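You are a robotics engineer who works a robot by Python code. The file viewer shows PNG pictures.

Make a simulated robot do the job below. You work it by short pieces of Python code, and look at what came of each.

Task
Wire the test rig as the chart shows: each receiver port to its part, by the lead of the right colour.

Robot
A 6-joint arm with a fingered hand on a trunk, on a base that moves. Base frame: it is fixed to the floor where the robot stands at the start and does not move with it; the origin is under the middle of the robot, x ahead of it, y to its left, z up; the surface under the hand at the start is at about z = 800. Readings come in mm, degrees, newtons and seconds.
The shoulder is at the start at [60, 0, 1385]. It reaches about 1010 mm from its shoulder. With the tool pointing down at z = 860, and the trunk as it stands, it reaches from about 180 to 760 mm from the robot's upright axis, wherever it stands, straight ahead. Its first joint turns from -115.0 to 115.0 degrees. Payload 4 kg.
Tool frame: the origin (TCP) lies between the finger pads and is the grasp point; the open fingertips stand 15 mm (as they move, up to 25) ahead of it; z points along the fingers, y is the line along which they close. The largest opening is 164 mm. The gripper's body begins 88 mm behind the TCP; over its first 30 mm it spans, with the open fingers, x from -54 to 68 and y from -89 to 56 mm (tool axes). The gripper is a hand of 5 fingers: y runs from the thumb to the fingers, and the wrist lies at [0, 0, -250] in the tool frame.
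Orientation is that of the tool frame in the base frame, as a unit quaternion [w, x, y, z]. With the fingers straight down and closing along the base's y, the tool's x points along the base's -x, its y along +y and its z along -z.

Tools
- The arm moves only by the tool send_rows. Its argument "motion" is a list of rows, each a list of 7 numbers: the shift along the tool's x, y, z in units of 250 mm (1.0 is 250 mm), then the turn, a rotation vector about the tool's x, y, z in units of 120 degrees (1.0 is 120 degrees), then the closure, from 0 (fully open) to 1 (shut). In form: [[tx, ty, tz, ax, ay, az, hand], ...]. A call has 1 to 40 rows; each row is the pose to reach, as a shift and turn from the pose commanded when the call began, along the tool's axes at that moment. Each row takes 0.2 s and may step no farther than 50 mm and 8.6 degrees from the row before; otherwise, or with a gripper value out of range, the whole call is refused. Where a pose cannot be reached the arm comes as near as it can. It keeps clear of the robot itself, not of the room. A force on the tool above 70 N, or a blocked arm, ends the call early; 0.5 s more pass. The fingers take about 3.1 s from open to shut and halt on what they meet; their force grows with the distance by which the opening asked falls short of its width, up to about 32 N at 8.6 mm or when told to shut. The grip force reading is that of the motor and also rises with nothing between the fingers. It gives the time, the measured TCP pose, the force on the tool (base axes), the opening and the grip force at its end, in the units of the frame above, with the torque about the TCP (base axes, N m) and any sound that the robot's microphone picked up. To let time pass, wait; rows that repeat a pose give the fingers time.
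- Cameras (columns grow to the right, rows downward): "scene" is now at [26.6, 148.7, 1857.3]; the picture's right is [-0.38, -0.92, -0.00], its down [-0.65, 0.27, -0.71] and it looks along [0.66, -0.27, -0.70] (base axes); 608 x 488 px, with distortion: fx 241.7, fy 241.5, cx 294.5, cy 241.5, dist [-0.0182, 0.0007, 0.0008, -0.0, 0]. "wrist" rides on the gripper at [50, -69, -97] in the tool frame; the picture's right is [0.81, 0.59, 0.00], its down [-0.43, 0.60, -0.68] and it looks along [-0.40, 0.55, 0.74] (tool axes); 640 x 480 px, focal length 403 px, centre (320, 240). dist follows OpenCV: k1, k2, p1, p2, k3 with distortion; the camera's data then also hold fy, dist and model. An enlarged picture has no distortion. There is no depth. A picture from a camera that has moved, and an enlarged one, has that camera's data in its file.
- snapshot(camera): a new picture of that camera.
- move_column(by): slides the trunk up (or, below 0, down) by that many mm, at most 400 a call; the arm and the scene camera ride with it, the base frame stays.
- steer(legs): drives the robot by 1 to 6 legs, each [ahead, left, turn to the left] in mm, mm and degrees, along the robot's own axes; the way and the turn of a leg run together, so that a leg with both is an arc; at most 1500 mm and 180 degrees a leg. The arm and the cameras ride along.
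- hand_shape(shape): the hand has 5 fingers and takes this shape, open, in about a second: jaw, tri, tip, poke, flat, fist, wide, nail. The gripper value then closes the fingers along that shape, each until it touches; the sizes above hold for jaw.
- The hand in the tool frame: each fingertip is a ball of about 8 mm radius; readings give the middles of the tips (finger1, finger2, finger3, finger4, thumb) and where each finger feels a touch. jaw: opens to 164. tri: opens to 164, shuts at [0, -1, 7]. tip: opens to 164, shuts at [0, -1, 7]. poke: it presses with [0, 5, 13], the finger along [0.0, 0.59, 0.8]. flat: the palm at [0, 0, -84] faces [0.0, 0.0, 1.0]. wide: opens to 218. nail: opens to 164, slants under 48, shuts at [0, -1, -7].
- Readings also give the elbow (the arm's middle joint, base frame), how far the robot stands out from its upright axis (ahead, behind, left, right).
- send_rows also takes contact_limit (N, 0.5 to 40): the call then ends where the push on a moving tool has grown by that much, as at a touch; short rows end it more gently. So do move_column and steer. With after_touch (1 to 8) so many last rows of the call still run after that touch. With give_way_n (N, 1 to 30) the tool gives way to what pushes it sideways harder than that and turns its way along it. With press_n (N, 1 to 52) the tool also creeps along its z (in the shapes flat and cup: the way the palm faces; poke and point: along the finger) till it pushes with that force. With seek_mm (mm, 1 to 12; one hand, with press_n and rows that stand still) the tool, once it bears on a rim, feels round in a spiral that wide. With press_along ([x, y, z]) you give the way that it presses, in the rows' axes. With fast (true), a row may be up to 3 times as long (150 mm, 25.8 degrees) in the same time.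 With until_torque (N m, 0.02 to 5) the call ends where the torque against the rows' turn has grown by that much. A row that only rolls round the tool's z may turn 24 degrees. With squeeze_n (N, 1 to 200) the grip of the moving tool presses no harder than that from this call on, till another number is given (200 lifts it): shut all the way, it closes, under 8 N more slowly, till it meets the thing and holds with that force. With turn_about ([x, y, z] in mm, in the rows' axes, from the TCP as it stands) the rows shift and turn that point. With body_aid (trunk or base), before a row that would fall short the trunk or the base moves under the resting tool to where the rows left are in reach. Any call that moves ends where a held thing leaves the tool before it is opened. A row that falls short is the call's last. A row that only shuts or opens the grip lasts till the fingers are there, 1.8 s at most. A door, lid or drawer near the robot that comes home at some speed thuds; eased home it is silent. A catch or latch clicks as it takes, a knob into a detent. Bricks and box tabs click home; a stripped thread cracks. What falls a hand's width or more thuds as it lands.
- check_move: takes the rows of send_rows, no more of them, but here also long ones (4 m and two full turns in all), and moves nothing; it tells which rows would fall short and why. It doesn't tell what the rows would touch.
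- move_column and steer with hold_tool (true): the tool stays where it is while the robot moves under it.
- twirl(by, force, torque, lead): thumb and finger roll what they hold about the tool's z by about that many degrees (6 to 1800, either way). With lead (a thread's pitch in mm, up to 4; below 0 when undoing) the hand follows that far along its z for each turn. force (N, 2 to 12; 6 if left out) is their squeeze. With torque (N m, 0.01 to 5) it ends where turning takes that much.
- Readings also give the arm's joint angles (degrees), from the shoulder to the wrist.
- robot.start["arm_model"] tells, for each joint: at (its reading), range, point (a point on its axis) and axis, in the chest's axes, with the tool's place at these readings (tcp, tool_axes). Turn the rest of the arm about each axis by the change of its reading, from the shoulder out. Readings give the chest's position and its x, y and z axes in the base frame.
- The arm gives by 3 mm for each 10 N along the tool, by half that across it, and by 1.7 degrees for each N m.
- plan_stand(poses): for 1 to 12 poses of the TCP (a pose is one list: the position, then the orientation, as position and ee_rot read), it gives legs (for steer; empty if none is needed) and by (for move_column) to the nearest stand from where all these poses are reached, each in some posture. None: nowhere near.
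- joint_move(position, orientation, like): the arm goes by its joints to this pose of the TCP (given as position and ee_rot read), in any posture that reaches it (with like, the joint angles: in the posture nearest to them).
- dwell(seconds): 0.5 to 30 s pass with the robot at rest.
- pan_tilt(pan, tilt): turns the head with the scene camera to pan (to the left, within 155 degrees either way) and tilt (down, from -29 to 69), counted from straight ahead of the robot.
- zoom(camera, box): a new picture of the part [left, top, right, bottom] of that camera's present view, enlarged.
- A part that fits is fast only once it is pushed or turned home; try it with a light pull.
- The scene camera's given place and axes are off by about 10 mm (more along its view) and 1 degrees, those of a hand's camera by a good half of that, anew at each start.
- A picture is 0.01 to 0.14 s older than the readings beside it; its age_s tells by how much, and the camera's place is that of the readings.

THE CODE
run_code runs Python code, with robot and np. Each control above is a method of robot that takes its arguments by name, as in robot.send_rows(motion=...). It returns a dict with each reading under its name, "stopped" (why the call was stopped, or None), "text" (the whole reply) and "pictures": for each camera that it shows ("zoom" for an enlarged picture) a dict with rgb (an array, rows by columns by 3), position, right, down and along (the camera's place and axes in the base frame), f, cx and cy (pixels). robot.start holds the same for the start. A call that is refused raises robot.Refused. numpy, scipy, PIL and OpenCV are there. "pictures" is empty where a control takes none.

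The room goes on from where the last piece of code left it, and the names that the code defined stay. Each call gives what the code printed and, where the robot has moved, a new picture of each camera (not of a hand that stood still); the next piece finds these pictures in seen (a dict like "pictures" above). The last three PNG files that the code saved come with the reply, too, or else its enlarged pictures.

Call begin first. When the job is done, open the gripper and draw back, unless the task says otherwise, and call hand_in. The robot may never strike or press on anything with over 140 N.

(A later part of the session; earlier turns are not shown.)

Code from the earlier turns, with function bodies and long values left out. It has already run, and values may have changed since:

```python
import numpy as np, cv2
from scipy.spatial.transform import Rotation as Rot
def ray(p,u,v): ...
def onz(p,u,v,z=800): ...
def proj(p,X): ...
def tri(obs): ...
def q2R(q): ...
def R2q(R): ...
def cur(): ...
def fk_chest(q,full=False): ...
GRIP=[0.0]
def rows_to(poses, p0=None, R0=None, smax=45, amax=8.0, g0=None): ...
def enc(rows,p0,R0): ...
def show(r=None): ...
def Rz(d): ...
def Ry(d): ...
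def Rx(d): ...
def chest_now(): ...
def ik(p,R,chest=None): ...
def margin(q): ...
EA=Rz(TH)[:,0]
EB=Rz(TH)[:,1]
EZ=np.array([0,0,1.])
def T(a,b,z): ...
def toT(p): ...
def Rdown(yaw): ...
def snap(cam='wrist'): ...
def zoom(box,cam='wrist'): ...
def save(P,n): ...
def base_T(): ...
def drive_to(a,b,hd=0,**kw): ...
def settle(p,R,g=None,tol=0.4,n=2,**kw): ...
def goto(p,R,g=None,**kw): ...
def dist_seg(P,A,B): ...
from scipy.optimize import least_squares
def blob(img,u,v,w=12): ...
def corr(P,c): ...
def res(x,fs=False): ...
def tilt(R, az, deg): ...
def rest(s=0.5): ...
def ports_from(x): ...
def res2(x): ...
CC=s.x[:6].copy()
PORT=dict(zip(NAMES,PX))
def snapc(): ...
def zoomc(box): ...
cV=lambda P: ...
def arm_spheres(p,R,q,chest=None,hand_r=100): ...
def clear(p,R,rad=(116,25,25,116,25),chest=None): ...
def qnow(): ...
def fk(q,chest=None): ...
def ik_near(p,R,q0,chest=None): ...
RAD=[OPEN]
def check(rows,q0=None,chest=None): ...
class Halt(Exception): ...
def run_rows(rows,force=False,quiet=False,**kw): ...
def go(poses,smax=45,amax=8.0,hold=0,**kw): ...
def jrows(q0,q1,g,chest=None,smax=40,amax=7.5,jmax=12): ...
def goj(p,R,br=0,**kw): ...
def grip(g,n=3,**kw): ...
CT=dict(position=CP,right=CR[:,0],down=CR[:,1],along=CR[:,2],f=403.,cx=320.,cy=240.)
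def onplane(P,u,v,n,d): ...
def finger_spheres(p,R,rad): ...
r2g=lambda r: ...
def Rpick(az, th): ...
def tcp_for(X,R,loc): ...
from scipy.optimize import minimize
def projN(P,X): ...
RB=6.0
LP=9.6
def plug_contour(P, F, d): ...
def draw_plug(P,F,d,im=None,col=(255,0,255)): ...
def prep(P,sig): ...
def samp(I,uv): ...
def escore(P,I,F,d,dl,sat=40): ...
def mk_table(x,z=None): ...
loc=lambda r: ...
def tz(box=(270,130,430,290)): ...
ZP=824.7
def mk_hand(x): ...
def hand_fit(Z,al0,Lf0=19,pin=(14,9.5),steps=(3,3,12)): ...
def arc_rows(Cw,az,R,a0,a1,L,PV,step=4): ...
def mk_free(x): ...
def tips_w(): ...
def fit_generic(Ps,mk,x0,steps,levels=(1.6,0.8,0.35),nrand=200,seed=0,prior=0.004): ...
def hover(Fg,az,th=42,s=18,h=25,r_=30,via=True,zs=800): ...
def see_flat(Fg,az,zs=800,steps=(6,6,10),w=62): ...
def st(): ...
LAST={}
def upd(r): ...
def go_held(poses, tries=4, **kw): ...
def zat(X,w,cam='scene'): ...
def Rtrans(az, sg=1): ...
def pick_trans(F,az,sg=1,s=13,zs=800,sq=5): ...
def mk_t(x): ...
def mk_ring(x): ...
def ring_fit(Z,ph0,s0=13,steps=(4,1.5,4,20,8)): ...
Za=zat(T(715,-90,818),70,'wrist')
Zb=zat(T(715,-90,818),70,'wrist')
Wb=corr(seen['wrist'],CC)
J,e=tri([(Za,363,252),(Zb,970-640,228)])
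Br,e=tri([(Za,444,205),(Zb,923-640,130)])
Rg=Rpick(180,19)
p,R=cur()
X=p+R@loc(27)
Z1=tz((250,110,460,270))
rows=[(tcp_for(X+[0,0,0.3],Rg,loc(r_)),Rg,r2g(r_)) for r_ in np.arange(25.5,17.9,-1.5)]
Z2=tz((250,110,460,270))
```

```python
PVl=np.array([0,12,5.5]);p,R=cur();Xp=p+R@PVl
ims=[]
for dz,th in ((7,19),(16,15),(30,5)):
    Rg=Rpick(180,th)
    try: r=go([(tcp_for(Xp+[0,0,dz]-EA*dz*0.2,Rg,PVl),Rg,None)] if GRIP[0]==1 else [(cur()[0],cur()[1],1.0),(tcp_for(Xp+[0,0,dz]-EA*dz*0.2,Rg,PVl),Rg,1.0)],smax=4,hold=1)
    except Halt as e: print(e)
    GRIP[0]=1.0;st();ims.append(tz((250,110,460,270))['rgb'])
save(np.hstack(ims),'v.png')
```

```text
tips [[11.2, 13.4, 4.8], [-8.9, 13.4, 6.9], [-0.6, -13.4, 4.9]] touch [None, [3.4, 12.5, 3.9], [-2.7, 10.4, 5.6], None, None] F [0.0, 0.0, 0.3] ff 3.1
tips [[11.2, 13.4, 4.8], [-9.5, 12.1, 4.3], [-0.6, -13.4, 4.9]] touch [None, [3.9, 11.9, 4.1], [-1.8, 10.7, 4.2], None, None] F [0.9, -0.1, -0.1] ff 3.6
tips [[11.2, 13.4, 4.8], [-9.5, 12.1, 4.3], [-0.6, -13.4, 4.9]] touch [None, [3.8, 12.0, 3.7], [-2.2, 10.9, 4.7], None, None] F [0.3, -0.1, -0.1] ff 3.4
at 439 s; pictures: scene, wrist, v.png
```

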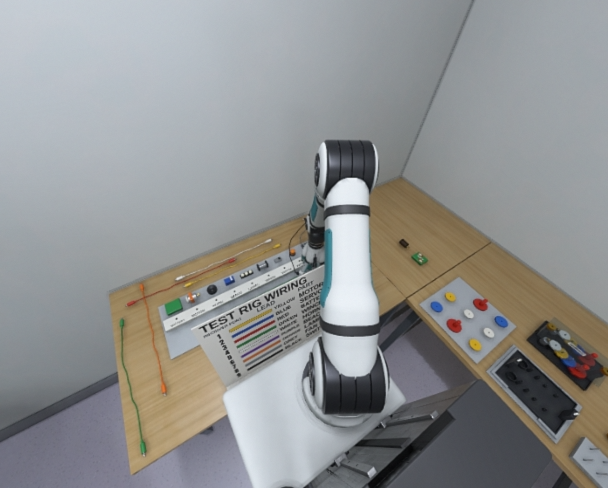

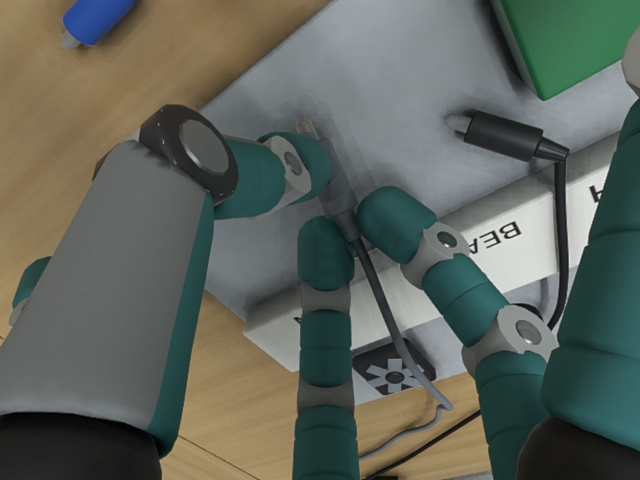

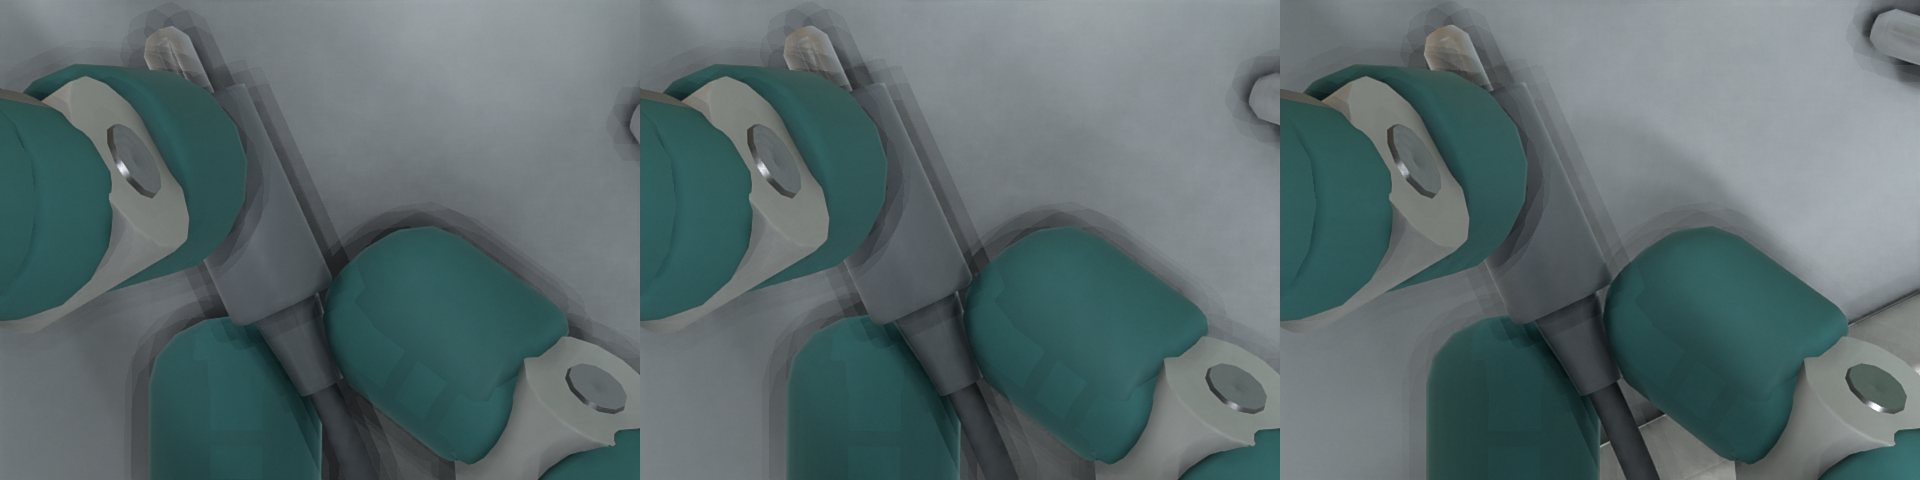

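```python
def mk_neck(x):
    # neck point (x,y,z) at s=-28, alpha toward -y, beta toward +x
    al,be=np.radians(x[3:5]);d=np.array([np.sin(be),-np.sin(al)*np.cos(be),np.cos(al)*np.cos(be)])
    return np.array(x[:3])+28*d,d
def neck_fit(Z,al0,n0=(0.8,10,4),steps=(0.8,3,3,8,3)):
    x,sc=fit_generic([Z],mk_neck,[*n0,al0,0],steps,nrand=800,prior=0.004)
    print('neck',x[:3],'alpha %.1f beta %.1f score %.2f'%(x[3],x[4],sc));return x,draw_plug(Z,*mk_neck(x))
Z1=tz((250,100,440,245));x,im1=neck_fit(Z1,52);save(im1,'v.png')
```

```text
neck [1.13 9.54 7.93] alpha 47.6 beta 1.2 score 0.20
at 439 s; pictures: v.png
```

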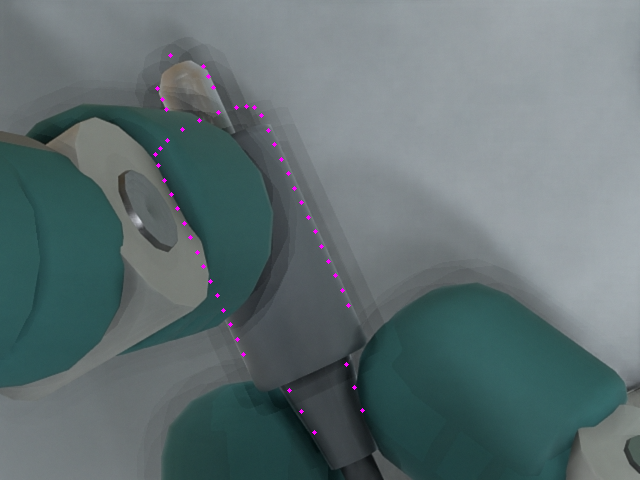

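```python
for xp in (0,1,2):
    tip=onplane(Z1,178,62,np.array([1,0,0.]),xp);jn=onplane(Z1,354,462,np.array([1,0,0.]),xp)
    d=tip-jn;print(xp,tip,jn,np.linalg.norm(d),np.degrees(np.arctan2(-d[1],d[2])))
ZB=806.3
def swing_rows(Cw,az,taus,gams,L,PV):
    # Cw: centre of the pin's round end; gam: plug's lean from upright (hand behind), tau: tool tilt (z toward az positive)
    d=Rz(az)@EA;out=[]
    for th,ga in zip(taus,gams):
        R=Rpick(az,th);out.append((tcp_for(Cw-d*L*np.sin(np.radians(ga))+EZ*L*np.cos(np.radians(ga)),R,PV),R,GRIP[0]))
    return out
PVn=np.array([0.8,11.3,4.5]);L=35.5
Cw=T(690,-105,ZB+2.7)
a=swing_rows(Cw+[0,0,5],180,[-27],[22],L,PVn)[0]
r=go([(a[0]+[0,0,8],a[1],None),a],smax=10,amax=5,hold=1);st();print(tips_w())
r=go([(a[0]-[0,0,9],a[1],None)],smax=1,contact_limit=1.5);st();p,R=cur();print(toT(p+R@PVn),toT(a[0]+a[1]@PVn))
Z2=tz((250,100,440,245))
```

```text
0 [  0.   -14.89  39.54] [ 0.   17.7   2.98] 48.97057506483889 41.71554362316846
1 [  1.   -15.98  36.58] [ 1.   15.91  0.81] 47.92472907622379 41.71554362316843
2 [  2.   -17.07  33.63] [ 2.   14.12 -1.36] 46.87888308760869 41.71554362316842
tips [[11.2, 13.4, 4.8], [-9.5, 12.1, 4.3], [-0.6, -13.4, 4.9]] touch [[98.5, -36.1, 5.5], [4.6, 11.8, 3.8], [-2.6, 10.9, 4.0], None, None] F [0.2, 0.2, 0.2] ff 3.8
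[[ 662.17   -7.33  831.38]
 [ 704.89  -94.52  846.88]
 [ 703.45 -115.21  846.76]
 [ 661.86 -204.73  830.21]
 [ 681.11 -106.28  834.49]]
stop: stopped in row 2: the force on the tool changed by as much as was asked; the commanded pose now lies on the row's line, as far along as the tool got
tips [[11.4, 14.2, 5.6], [-9.5, 12.1, 4.3], [-0.1, -12.7, 4.8]] touch [[102.0, -36.5, 5.1], [3.8, 11.7, 4.6], [-2.8, 11.4, 4.8], None, None] F [-0.3, 0.1, 1.2] ff 3.8
[ 703.13 -104.49  845.66] [ 703.3  -105.    846.92]
at 442 s; pictures: scene, wrist, 471_zoom.png
```

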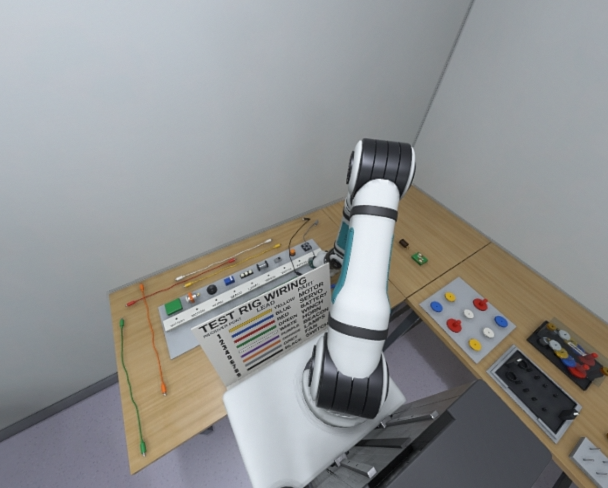

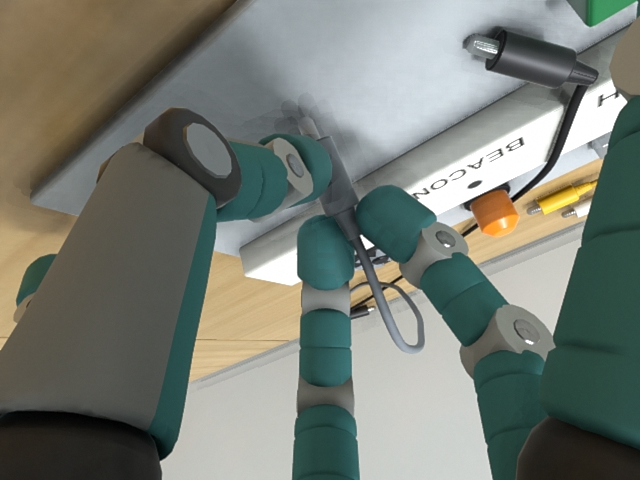

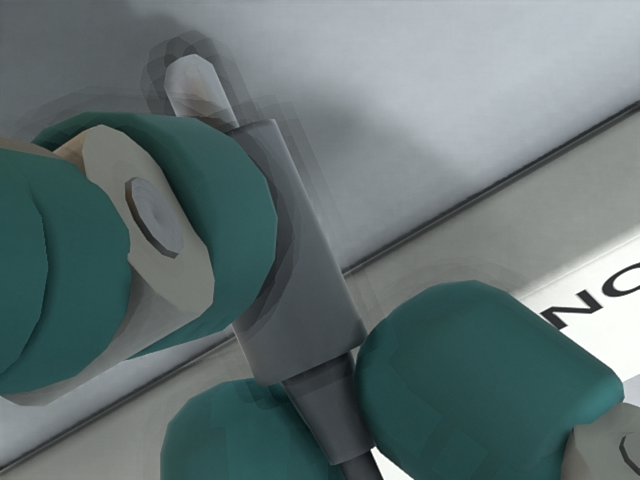

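```python
BOXES=[(648,867,-196,521,790,ZB),(652.5,711.5,-19,341,790,ZP),(742.5,790,-187,511,790,ZP),
 (803,843,-163,-121,790,818),(808,836,-80,-52,790,840),(812,834,-8,28,790,826),(808,836,62,110,790,836),(812,832,135,190,790,828),
 (808,834,217,258,790,836),(803,841,295,333,790,824),(803,841,365,418,790,842),(800,845,440,494,790,824),(-1000,1040,-1500,683,700,800)]
PLUGGED={}
def rig_dist(X):
    Q=np.atleast_2d(X)@np.c_[EA,EB,EZ];out=np.full(len(Q),1e9)
    for a0,a1,b0,b1,z0,z1 in BOXES:
        if a0==-1000:a0=402
        lo=np.array([a0,b0,z0]);hi=np.array([a1,b1,z1]);q=np.maximum(lo-Q,Q-hi)
        out=np.minimum(out,np.linalg.norm(np.maximum(q,0),axis=1)+np.minimum(q.max(1),0))
    for n in PLUGGED:
        c=toT(PORT[n]);dz=np.maximum(Q[:,2]-(ZP+30),0);out=np.minimum(out,np.hypot(np.hypot(Q[:,0]-c[0],Q[:,1]-c[1]),dz)-6)
    return out
def finger_chain(tip):
    tip=np.array(tip,float);r_=np.hypot(*tip[:2])
    return tip,r_
def fspheres(p,R,rad,parked_z=3.0):
    S=[]
    for i,(az,r_) in enumerate(zip((-18,54,126,198,-90),rad)):
        e=np.array([np.cos(np.radians(az)),np.sin(np.radians(az)),0])
        if r_>100: chs=[[(117,-10),(100,-25),(75,-50),(45,-84)],[(100,parked_z),(92,-17),(72,-46),(45,-84)]]
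        elif r_>60: chs=[[(r_,7),(r_-6,-14),(r_-22,-44),(45,-84)]]
        else: chs=[[(r_,6.5),(r_+17,-8),(48+(r_-14)*0.4,-38),(45,-84)]]
        for ch in chs:
            ch=np.array(ch,float)
            for j in range(3):
                for s_ in (0,0.33,0.67):
                    a=ch[j]+(ch[j+1]-ch[j])*s_;S.append((p+R@(e*a[0]+[0,0,a[1]]),8+0.7*(j+s_),i))
    return S
def rig_clear(p,R,rad=None,parked_z=3.0):
    S=fspheres(p,R,rad or RAD[0],parked_z);X=np.array([s[0] for s in S]);d=rig_dist(X)-np.array([s[1] for s in S]);idx=np.array([s[2] for s in S])
    return np.array([d[idx==i].min() for i in range(5)])
RAD[0]=(116,16,16,116,14)
Cw=T(690,-135,ZB+2.7)
a=swing_rows(Cw+[0,0,3],180,[-27],[23],L,PVn)[0];print(rig_clear(*a[:2]))
p,R=cur()
r=go([(p+[0,0,6],R,None),(a[0]+[0,0,6],a[1],None),a],smax=10,amax=5,hold=1);st()
r=go([(a[0]-[0,0,8],a[1],None)],smax=1,contact_limit=1.5);st();p,R=cur();Xp=p+R@PVn;print(toT(Xp),toT(a[0]+a[1]@PVn))
Cw=Xp+Rz(180)@EA*L*np.sin(np.radians(23))-EZ*(L*np.cos(np.radians(23))+0.5);print(toT(Cw))
rows=swing_rows(Cw,180,np.linspace(-27,-12,8),np.linspace(23,8,8),L,PVn)
r=run_rows(rows+[rows[-1]]*2,contact_limit=6);st()
Z2=tz((250,100,440,245))
```

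```text
[ 4.63 29.34 29.34 18.86 17.11]
tips [[10.9, 12.7, 5.1], [-9.6, 10.9, 5.3], [-0.1, -12.7, 4.8]] touch [None, [5.1, 11.0, 4.7], [-1.9, 10.2, 3.9], None, [1.3, -7.7, 11.2]] F [1.4, -0.8, -0.1] ff 4.2
stop: stopped in row 7: the force on the tool changed by as much as was asked; the commanded pose now lies on the row's line, as far along as the tool got
tips [[10.9, 12.7, 5.1], [-9.6, 10.9, 5.3], [0.4, -11.6, 5.0]] touch [None, [5.6, 10.9, 5.0], [-2.6, 9.4, 6.1], None, [1.6, -10.5, 12.4]] F [-0.6, -0.6, 0.3] ff 4.4
[ 703.46 -134.48  841.76] [ 703.87 -135.    844.68]
[ 689.59 -134.48  808.58]
tips [[10.9, 12.7, 5.1], [-9.6, 10.9, 5.3], [0.4, -11.6, 5.0]] touch [None, [4.7, 9.6, 5.0], [-1.9, 10.3, 3.9], None, None] F [-0.13, 0.39, -0.28] ff 4.0
at 448 s; pictures: scene, wrist, 476_zoom.png
```

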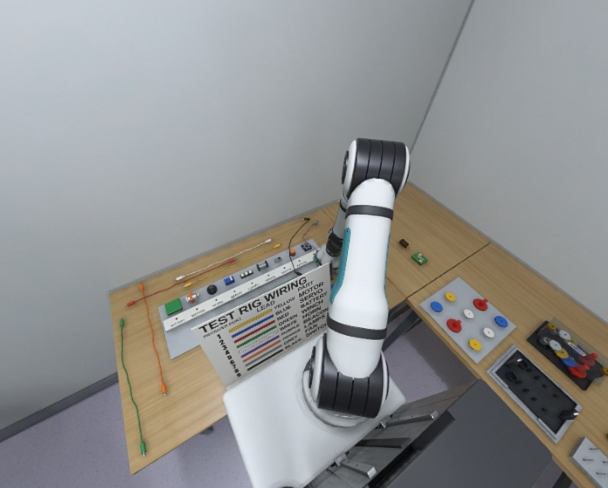

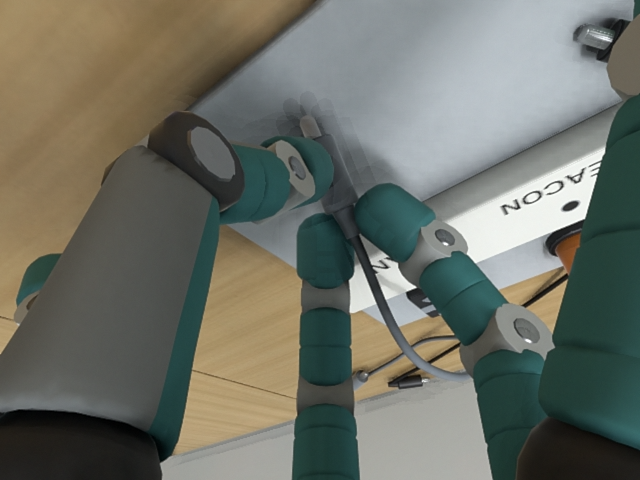

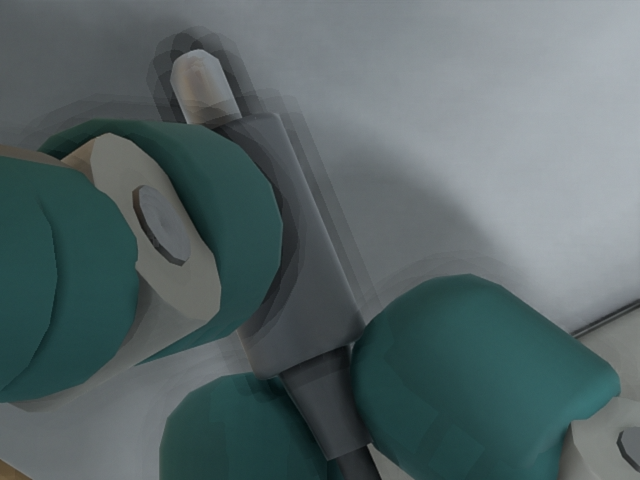

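```python
r=go([a],smax=10,amax=5,hold=1)
r=go([(a[0]-[0,0,12],a[1],None)],smax=1.5,contact_limit=2.5);st();p,R=cur();Xp=p+R@PVn;print(toT(Xp))
rest();st()
Z1=tz((250,100,440,245))
Wc=snapc();tipw=onz(Wc,*(np.array([205,62])*190/640+[250,100]),ZB+2.0);print(toT(tipw),R.T@(tipw-p))
```

```text
stop: stopped in row 5: the force on the tool changed by as much as was asked; the commanded pose now lies on the row's line, as far along as the tool got
tips [[10.9, 12.7, 5.1], [-9.6, 10.9, 5.3], [0.4, -11.6, 5.0]] touch [None, [5.5, 10.3, 5.3], [-1.7, 10.5, 5.2], None, [2.3, -10.4, 11.6]] F [0.7, -0.1, 0.7] ff 4.2
[ 703.44 -134.7   841.13]
tips [[10.9, 12.7, 5.1], [-9.6, 10.9, 5.3], [0.4, -11.6, 5.0]] touch [None, [4.2, 10.9, 5.0], [-2.6, 10.0, 4.9], None, [2.4, -9.7, 11.5]] F [0.14, 0.03, 1.37] ff 4.2
[ 687.53 -129.28  808.3 ] [  6.03 -17.81  26.53]
at 452 s; pictures: scene, wrist, 481_zoom.png
```

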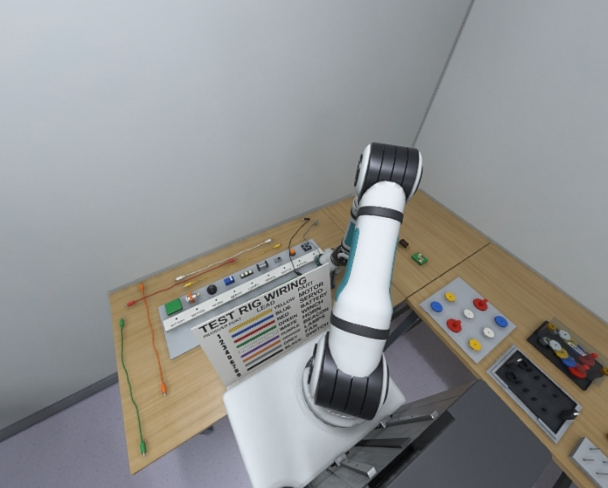

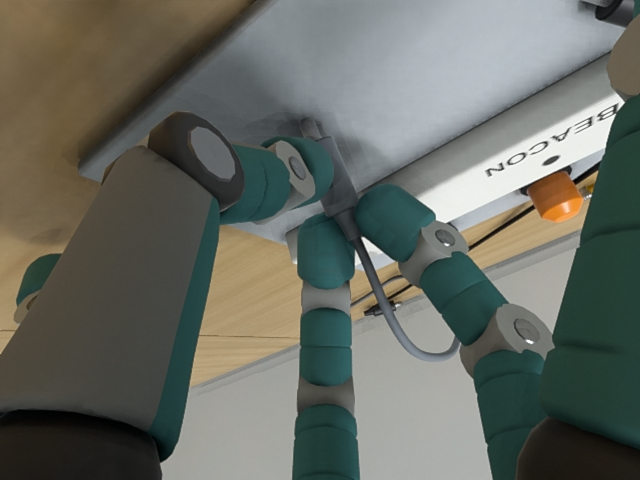

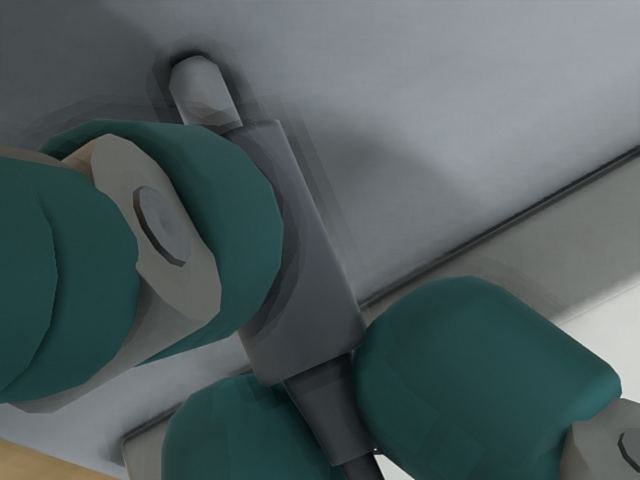

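```python
Cw=T(688.5,-129.5,ZB+2.7);v0=Xp-Cw;L=np.linalg.norm(v0);print(L,toT(v0))
rows=[(tcp_for(Xp-v0/L*1.5,R,PVn),R,1.0)]
for s_ in np.linspace(0,1,9)[1:]:
    v=v0/L*(1-s_)+EZ*s_;v/=np.linalg.norm(v);rows.append((tcp_for(Cw+v*(L-2.0),R,PVn),R,1.0))
r=run_rows(rows+[rows[-1]]*2,contact_limit=8);st()
Z2=tz((250,100,440,245))
rows=[(tcp_for(Cw+EZ*(L-2.0),Rpick(180,th),PVn),Rpick(180,th),1.0) for th in np.linspace(-24,0,9)]
r=run_rows(rows+[rows[-1]]*2,contact_limit=8);st()
Z3=tz((250,100,440,245));save(np.hstack([Z2['rgb'],Z3['rgb']]),'v.png')
```

```text
35.81536155977559 [14.94 -5.2  32.13]
stop: stopped in row 5: the held thing left the tool; the commanded pose is now the measured one
tips [[10.9, 12.7, 5.1], [-9.6, 10.9, 5.3], [0.4, -11.6, 5.0]] touch [None, [5.3, 10.7, 5.0], [-3.0, 9.2, 6.4], None, [1.8, -8.0, 11.0]] F [1.1, -0.4, 1.0] ff 4.0
tips [[10.5, 12.3, 6.0], [-8.3, 8.8, 5.1], [-0.6, -11.2, 4.6]] touch [None, [5.2, 9.0, 5.2], [-1.8, 8.4, 6.1], None, [0.8, -5.3, 9.7]] F [0.02, 0.17, -0.27] ff 4.4
at 456 s; pictures: scene, wrist, v.png
```

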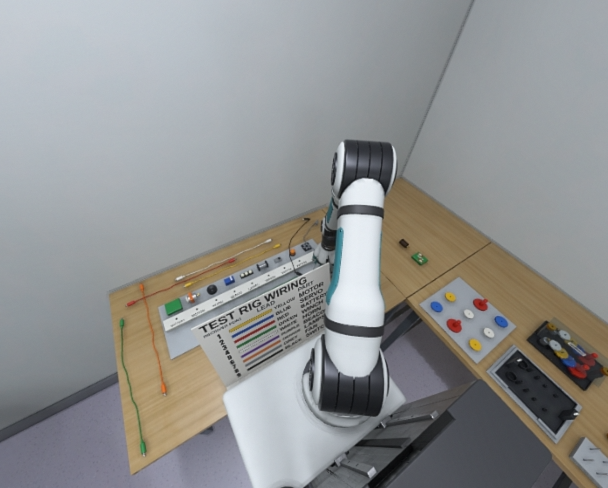

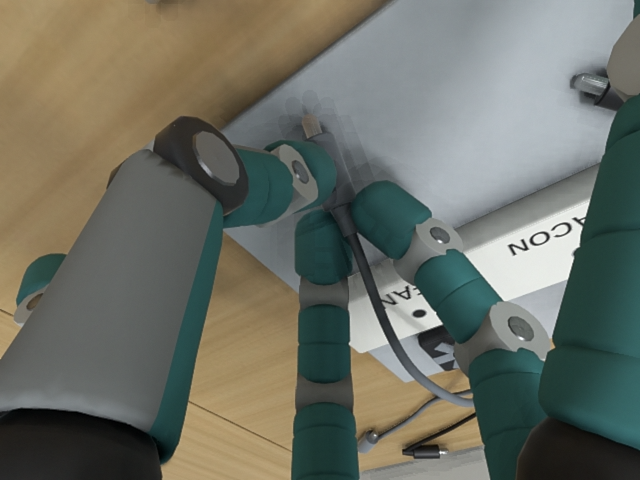

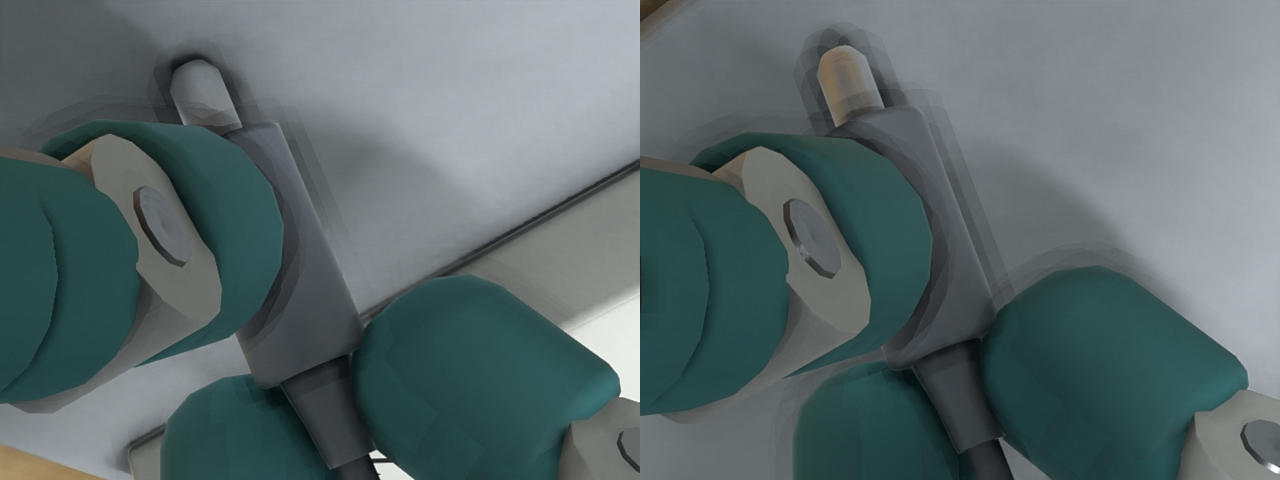

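```python
def run_held(rows,**kw):
    # run rows; resume after spurious 'left the tool' stops while the fingers still feel the plug
    import re
    for i in range(12):
        try: r=run_rows(rows,quiet=True,**kw);msg=r['stopped']
        except Halt as e:
            msg=str(e);r=LAST
            if 'left the tool' not in msg: raise
        if not msg or 'left the tool' not in msg:
            if msg: print('stop:',msg[:60])
            return r
        t_=LAST.get('touch')
        if not t_: raise Halt('really lost')
        pm,Rm=cur();k_=int(np.argmin([np.linalg.norm(p-pm)+2*np.degrees(np.linalg.norm(Rot.from_matrix(Rm.T@R).as_rotvec())) for p,R,g in rows]))
        rows=rows[min(k_+1,len(rows)-1):];rows=rows_to([rows[0]])+rows[1:];print('(resumed)')
    return r
def goh(poses,smax=45,amax=8.0,hold=0,**kw):
    rows=rows_to(poses,smax=smax,amax=amax);return run_held(rows+[rows[-1]]*hold,**kw)
R0=Rdown(0);PVn=np.array([1.3,9.5,5.3]);L=35
Cw=T(792.9,-170,820.7)
st0=swing_rows(Cw+EA*6,180,[0],[52],L,PVn)[0];print(rig_clear(*st0[:2]))
p,R=cur()
goh([(p+[0,0,25],R0,None),(st0[0]+[0,0,25],R0,None),st0],smax=15,hold=2);st()
Z1=tz((250,100,440,245))
goh([(st0[0]-EA*12,R0,None)],smax=1.5,contact_limit=2.2);st();print(toT(cur()[0]+cur()[1]@PVn))
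Z2=tz((250,100,440,245));save(np.hstack([Z1['rgb'],Z2['rgb']]),'v.png')
```

```text
[11.85 15.05 21.06 36.55 12.87]
tips [[10.5, 12.3, 6.0], [-8.3, 8.8, 5.1], [0.9, -9.8, 5.3]] touch [None, [4.2, 9.3, 4.2], [-1.7, 7.7, 5.9], None, [1.4, -5.1, 9.5]] F [0.22, -0.26, -0.91] ff 3.7
(resumed)
tips [[9.6, 11.7, 6.3], [-8.3, 8.8, 5.1], [0.9, -9.8, 5.3]] touch [None, [4.2, 8.6, 5.3], [-2.2, 6.7, 6.2], None, None] F [1.3, -0.6, -0.6] ff 3.5
[ 814.2  -170.05  842.75]
at 462 s; pictures: scene, wrist, v.png
```

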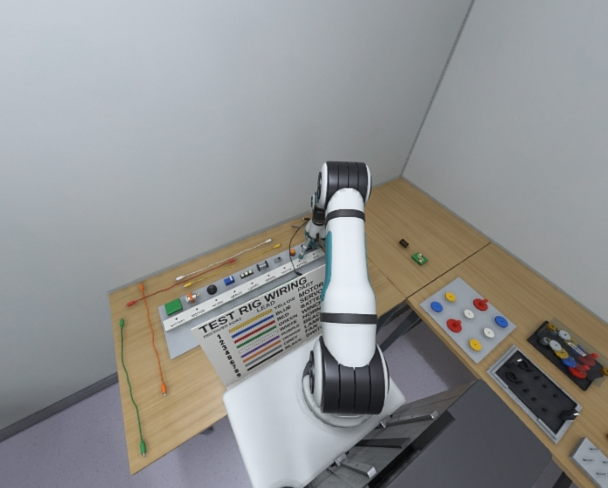

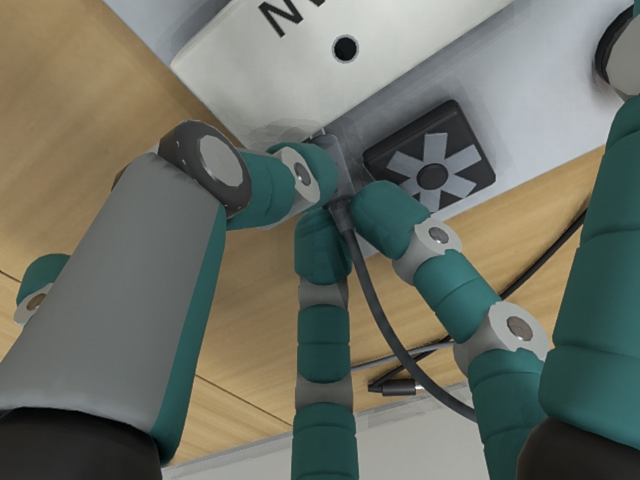

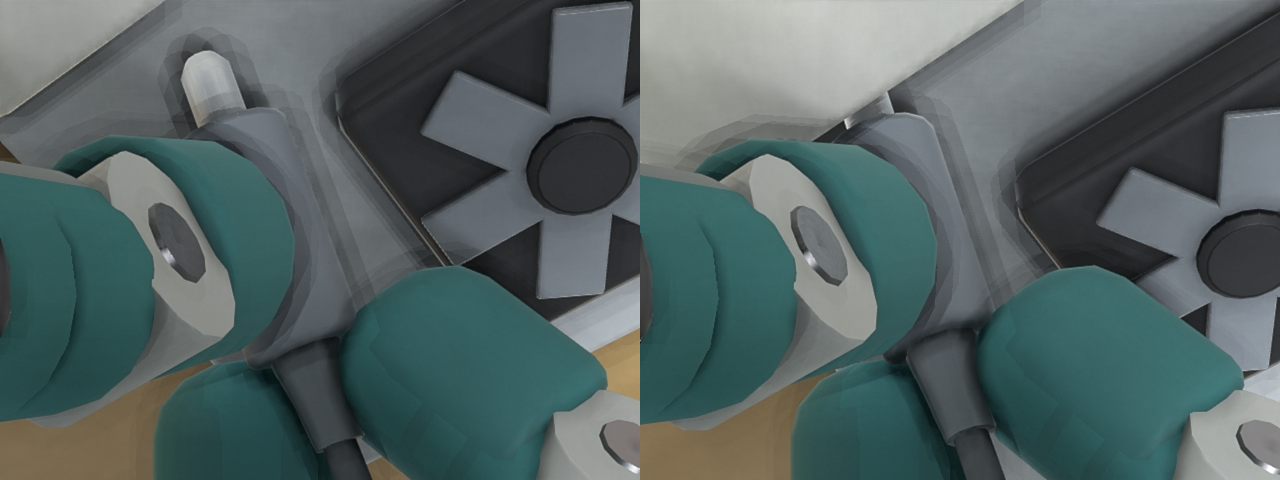

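```python
rows=[swing_rows(T(792.9,-170,zc_),180,[0],[ga],L,PVn)[0] for ga,zc_ in zip(np.linspace(34,15,7),np.linspace(816,819.5,7))]
run_held(rows+[rows[-1]]*1,contact_limit=6);st()
Z1=tz((250,100,440,245))
rows=[swing_rows(T(792.9,-170,zc_),180,[0],[ga],L,PVn)[0] for ga,zc_ in zip(np.linspace(12,0,5),np.linspace(819.8,820.3,5))]
run_held(rows+[rows[-1]]*1,contact_limit=6);st()
Z2=tz((250,100,440,245));save(np.hstack([Z1['rgb'],Z2['rgb']]),'v.png')
```

```text
tips [[7.1, 7.2, 7.7], [-7.0, 7.3, 7.4], [-0.3, -6.9, 7.3]] touch [None, [1.9, 4.2, 10.5], [-2.0, 3.9, 10.4], None, [-0.2, -0.1, 10.3]] F [0.2, -0.5, 1.4] ff 0.1
tips [[6.8, 7.3, 7.9], [-5.6, 7.0, 7.0], [0.3, -6.4, 8.4]] touch [None, [1.8, 4.1, 11.0], [-1.7, 7.3, 13.8], None, None] F [1.8, -1.3, 0.8] ff 3.0
at 468 s; pictures: scene, wrist, v.png
```

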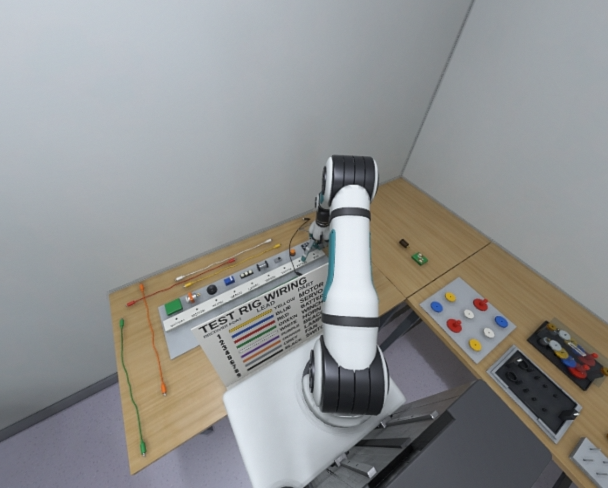

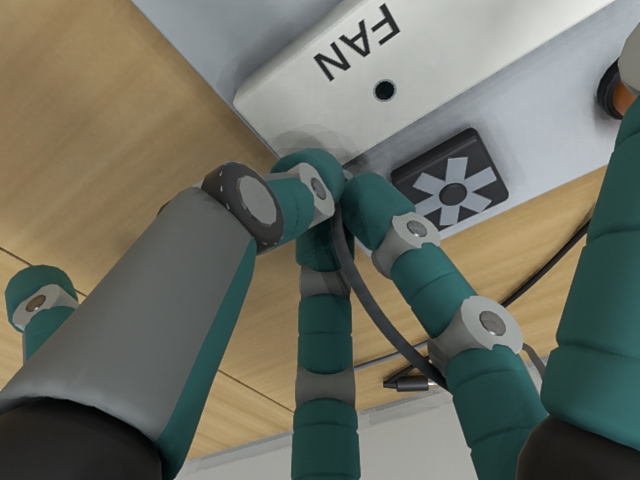

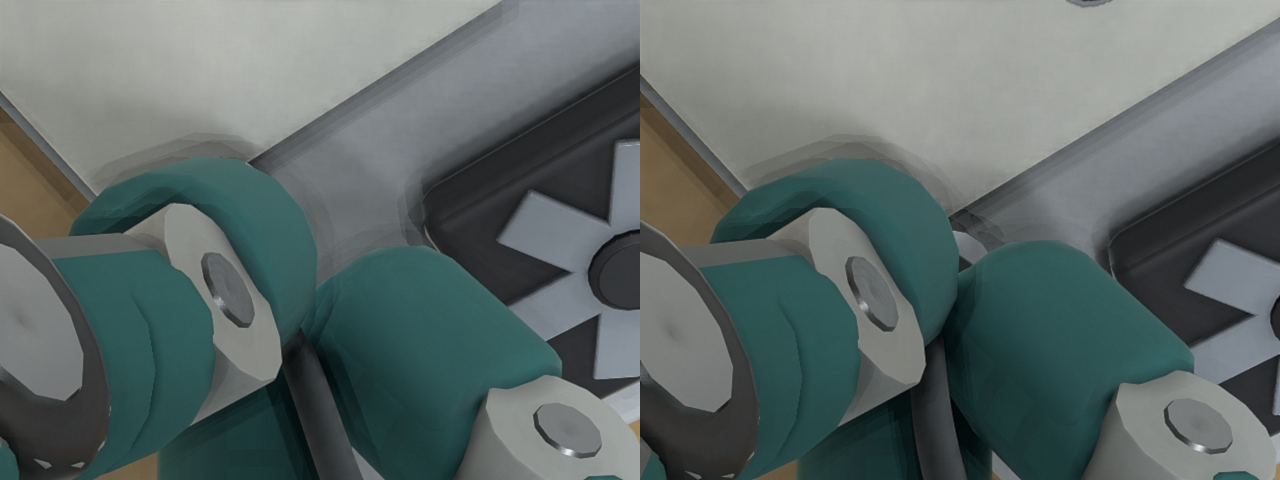

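```python
p,R=cur()
goh([(p+EA*6,R,None),(p+EA*6+[0,0,30],R,None)],smax=6,hold=3);st()
Z1=tz((250,100,440,245))
Zs=zat(cur()[0]-[0,0,25],22)
save(np.hstack([Z1['rgb'],cv2.resize(Zs['rgb'],(600,480))]),'v.png')
```

```text
tips [[6.8, 7.3, 7.9], [-6.3, 5.3, 7.2], [-0.1, -7.1, 7.8]] touch [None, [2.7, 3.3, 12.1], [-1.3, 3.5, 11.8], None, [-0.2, -1.4, 11.6]] F [-0.1, 0.1, 0.03] ff 3.2
at 470 s; pictures: scene, wrist, v.png
```

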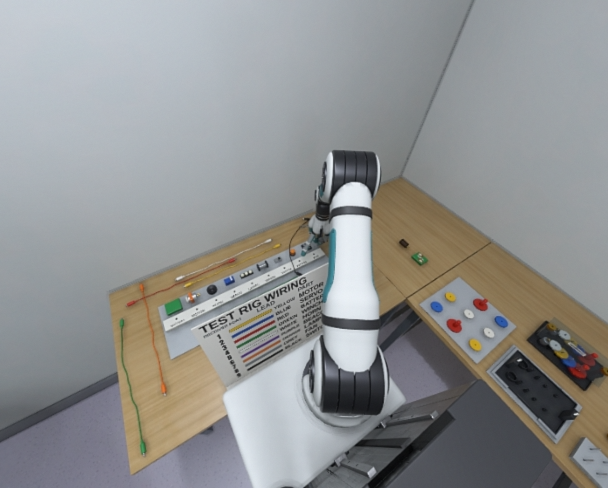

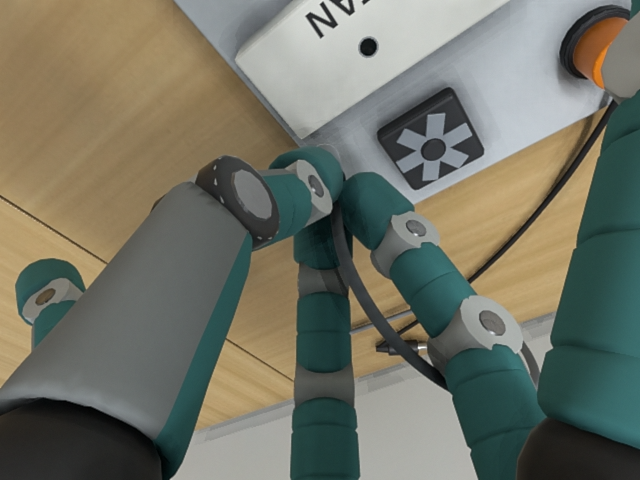

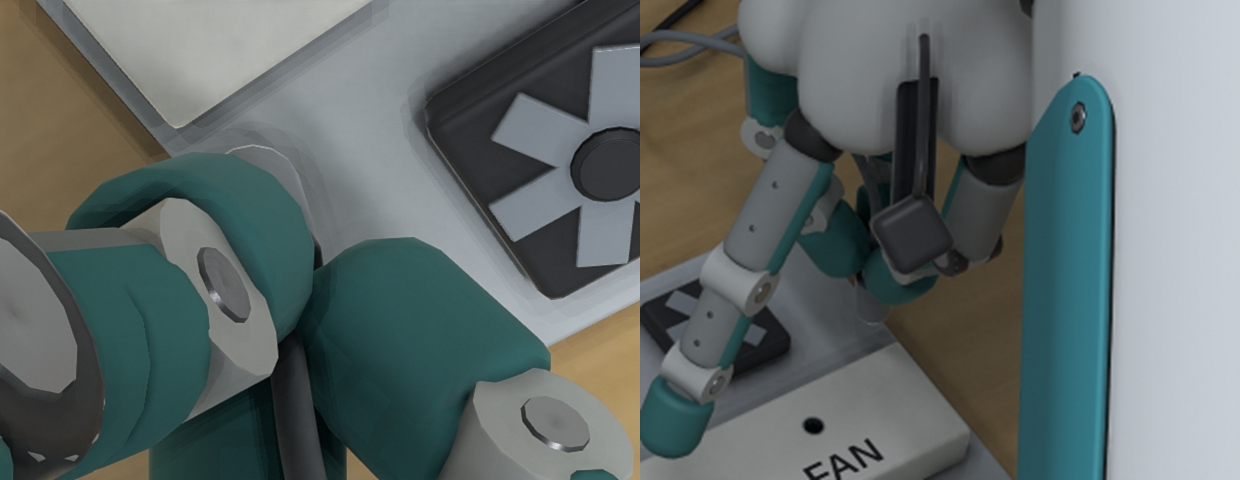

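```python
def rim_pts(F,d,rad=RB,n=24):
    u=np.cross(d,[1,0.1,0]);u/=np.linalg.norm(u);v=np.cross(d,u)
    return np.array([F+rad*(np.cos(a)*u+np.sin(a)*v) for a in np.linspace(0,2*np.pi,n,endpoint=False)])
def dots(im,uv,col=(255,0,255),r_=2):
    for u,v in uv:
        if abs(u)<5000 and abs(v)<5000: cv2.circle(im,(int(round(u)),int(round(v))),r_,col,-1)
    return im
Fh=np.array([0.4,1.5,47.]);dh=np.array([0,0,1.])
im1=dots(Z1['rgb'].copy(),projN(Z1,rim_pts(Fh,dh)));dots(im1,projN(Z1,[Fh+dh*LP]),(255,0,0),4)
p,R=cur();Zs2=dict(Zs)
off=np.array([813-640,426])*608/600-projN(Zs,PORT['FAN']);print(off)
im2=dots(Zs['rgb'].copy(),projN(Zs,[p+R@q for q in rim_pts(Fh,dh)])+off,r_=1)
save(np.hstack([im1,cv2.resize(im2,(600,480))]),'v.png')
```

```text
[-67.96  47.19]
at 470 s; pictures: v.png
```

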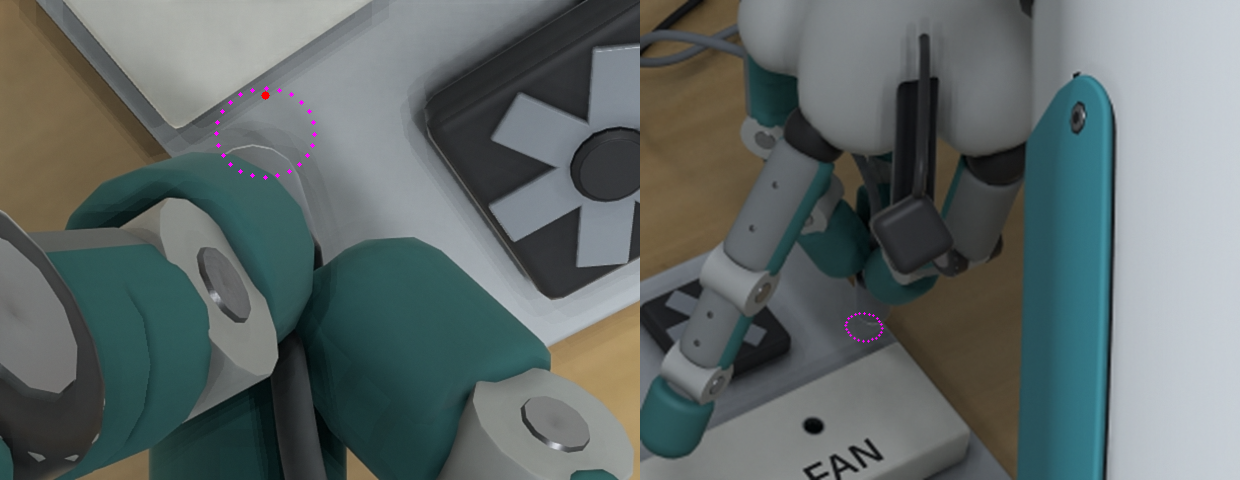

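```python
Z1=tz((290,130,370,190))
g=cv2.cvtColor(Z1['rgb'],cv2.COLOR_RGB2GRAY);save(cv2.createCLAHE(4,(4,4)).apply(g),'v.png')
```

```text
at 470 s; pictures: v.png
```

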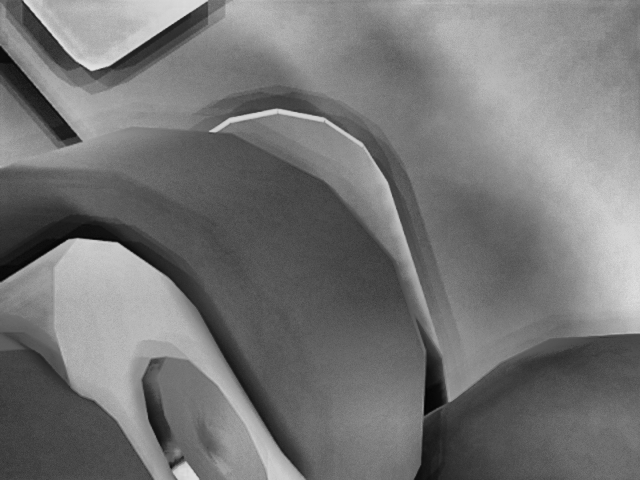

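```python
def solve_pose(Z,rim,sideR=(),sideL=(),J0=(0.4,1.5,13),sJ=(1,1,1.5),tip=None,d0=(0,0)):
    def mk(x):
        d=np.array([x[3],x[4],1.]);d/=np.linalg.norm(d);return x[:3]+34*d,d
    def res(x):
        F,d=mk(x);out=[]
        for u,v in rim:
            o,r_=ray(Z,u+.5,v+.5);X=o+r_*((F-o)@d)/(r_@d);out.append((np.linalg.norm(X-F)-RB)/0.15)
        for pts,sg in ((sideR,1),(sideL,-1)):
            for u,v in pts:
                o,r_=ray(Z,u+.5,v+.5);n=np.cross(r_,d);n/=np.linalg.norm(n)
                if n@Z['right']<0:n=-n
                out.append(((o-F)@n-sg*RB)/0.15)
        if tip is not None: out+=list((projN(Z,F+d*7.0)-tip)/Z['f']*150/0.2)
        return np.r_[out,(x[:3]-np.array(J0))/sJ]
    s=least_squares(res,np.r_[J0,d0]);F,d=mk(s.x)
    print('J',s.x[:3],'F',F,'d',d,'tilt %.1f'%np.degrees(np.arccos(d[2])),'rms %.2f'%np.std(s.fun))
    return F,d
Fh,dh=solve_pose(Z1,[(210,131),(232,118),(278,109),(324,117),(362,143),(388,183)],sideR=[(400,226),(442,378)],d0=(-.1,.15))
print('tip',Fh+dh*LP)
p,R=cur();print(projN(Zs,p+R@Fh)+off,(np.array([872-640,312])*608/600))
```

```text
J [ 0.88  1.66 13.06] F [-5.2   6.75 46.13] d [-0.18  0.15  0.97] tilt 13.5 rms 0.17
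tip [-6.92  8.19 55.46]
[231.87 311.92] [235.09 316.16]
at 470 s; pictures: none, as the robot has not moved
```

```python
def upright(R,dh):
    d=R@dh;ax=np.cross(d,-EZ);s_=np.linalg.norm(ax)
    return R if s_<1e-6 else Rot.from_rotvec(ax/s_*np.arcsin(s_)).as_matrix()@R
def camw(Z):
    # tool-frame picture -> world picture, by the present reading
    p,R=cur();Q=dict(Z);Q.update(position=p+R@Z['position'],right=R@Z['right'],down=R@Z['down'],along=R@Z['along']);return Q
def find_hole(name,w=28):
    Wt=camw(CT);u,v=proj(Wt,PORT[name]);u=np.clip(u,w,640-w);v=np.clip(v,w*.75,480-w*.75)
    Z=camw(tz((u-w,v-w*.75,u+w,v+w*.75)));I=prep(Z,2.5)
    an=np.linspace(0,2*np.pi,40,endpoint=False);E=np.outer(np.cos(an),EA)+np.outer(np.sin(an),EB)
    def f(x):
        c=PORT[name]+EA*x[0]+EB*x[1]
        a=samp(I,projN(Z,c+E*(x[2]+0.25)));b=samp(I,projN(Z,c+E*(x[2]-0.25)))
        g=np.abs(a[:,0]-b[:,0]);return -np.mean(g/(g+50))
    C=[(i,j,3.2) for i in np.arange(-4,4.1,0.4) for j in np.arange(-4,4.1,0.4)]
    x0=min(C,key=f);s=minimize(f,x0,method='Nelder-Mead',options=dict(initial_simplex=np.vstack([x0,x0+np.eye(3)*0.2])))
    c=PORT[name]+EA*s.x[0]+EB*s.x[1];print('hole',name,s.x,round(-s.fun,2))
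    return c,dots(Z['rgb'].copy(),projN(Z,c+E*s.x[2]))
Ri=upright(R0,dh);TIP=Fh+dh*LP
pp=tcp_for(PORT['FAN']+[0,0,5]+EA*9-EB*12,Ri,TIP);print(rig_clear(pp-[0,0,15],Ri,(116,10,10,116,8)))
goh([(pp+[0,0,5],Ri,None),(pp,Ri,None)],smax=15,amax=4,hold=3);st()
H,im=find_hole('FAN')
Z1=tz((290,130,370,190))
g=cv2.cvtColor(Z1['rgb'],cv2.COLOR_RGB2GRAY);save(np.hstack([im,cv2.cvtColor(cv2.createCLAHE(3,(4,4)).apply(g),cv2.COLOR_GRAY2RGB)]),'v.png')
```

```text
[57.1  31.9  29.8  47.8  33.26]
tips [[6.8, 7.3, 7.9], [-6.3, 5.3, 7.2], [-0.1, -7.1, 7.8]] touch [None, [1.8, 2.7, 12.5], [-0.9, 3.1, 10.7], None, [0.4, -0.2, 11.8]] F [0.15, -0.3, -0.04] ff 2.9
hole FAN [ 1.22 -0.43  3.26] 0.7
at 472 s; pictures: scene, wrist, v.png
```

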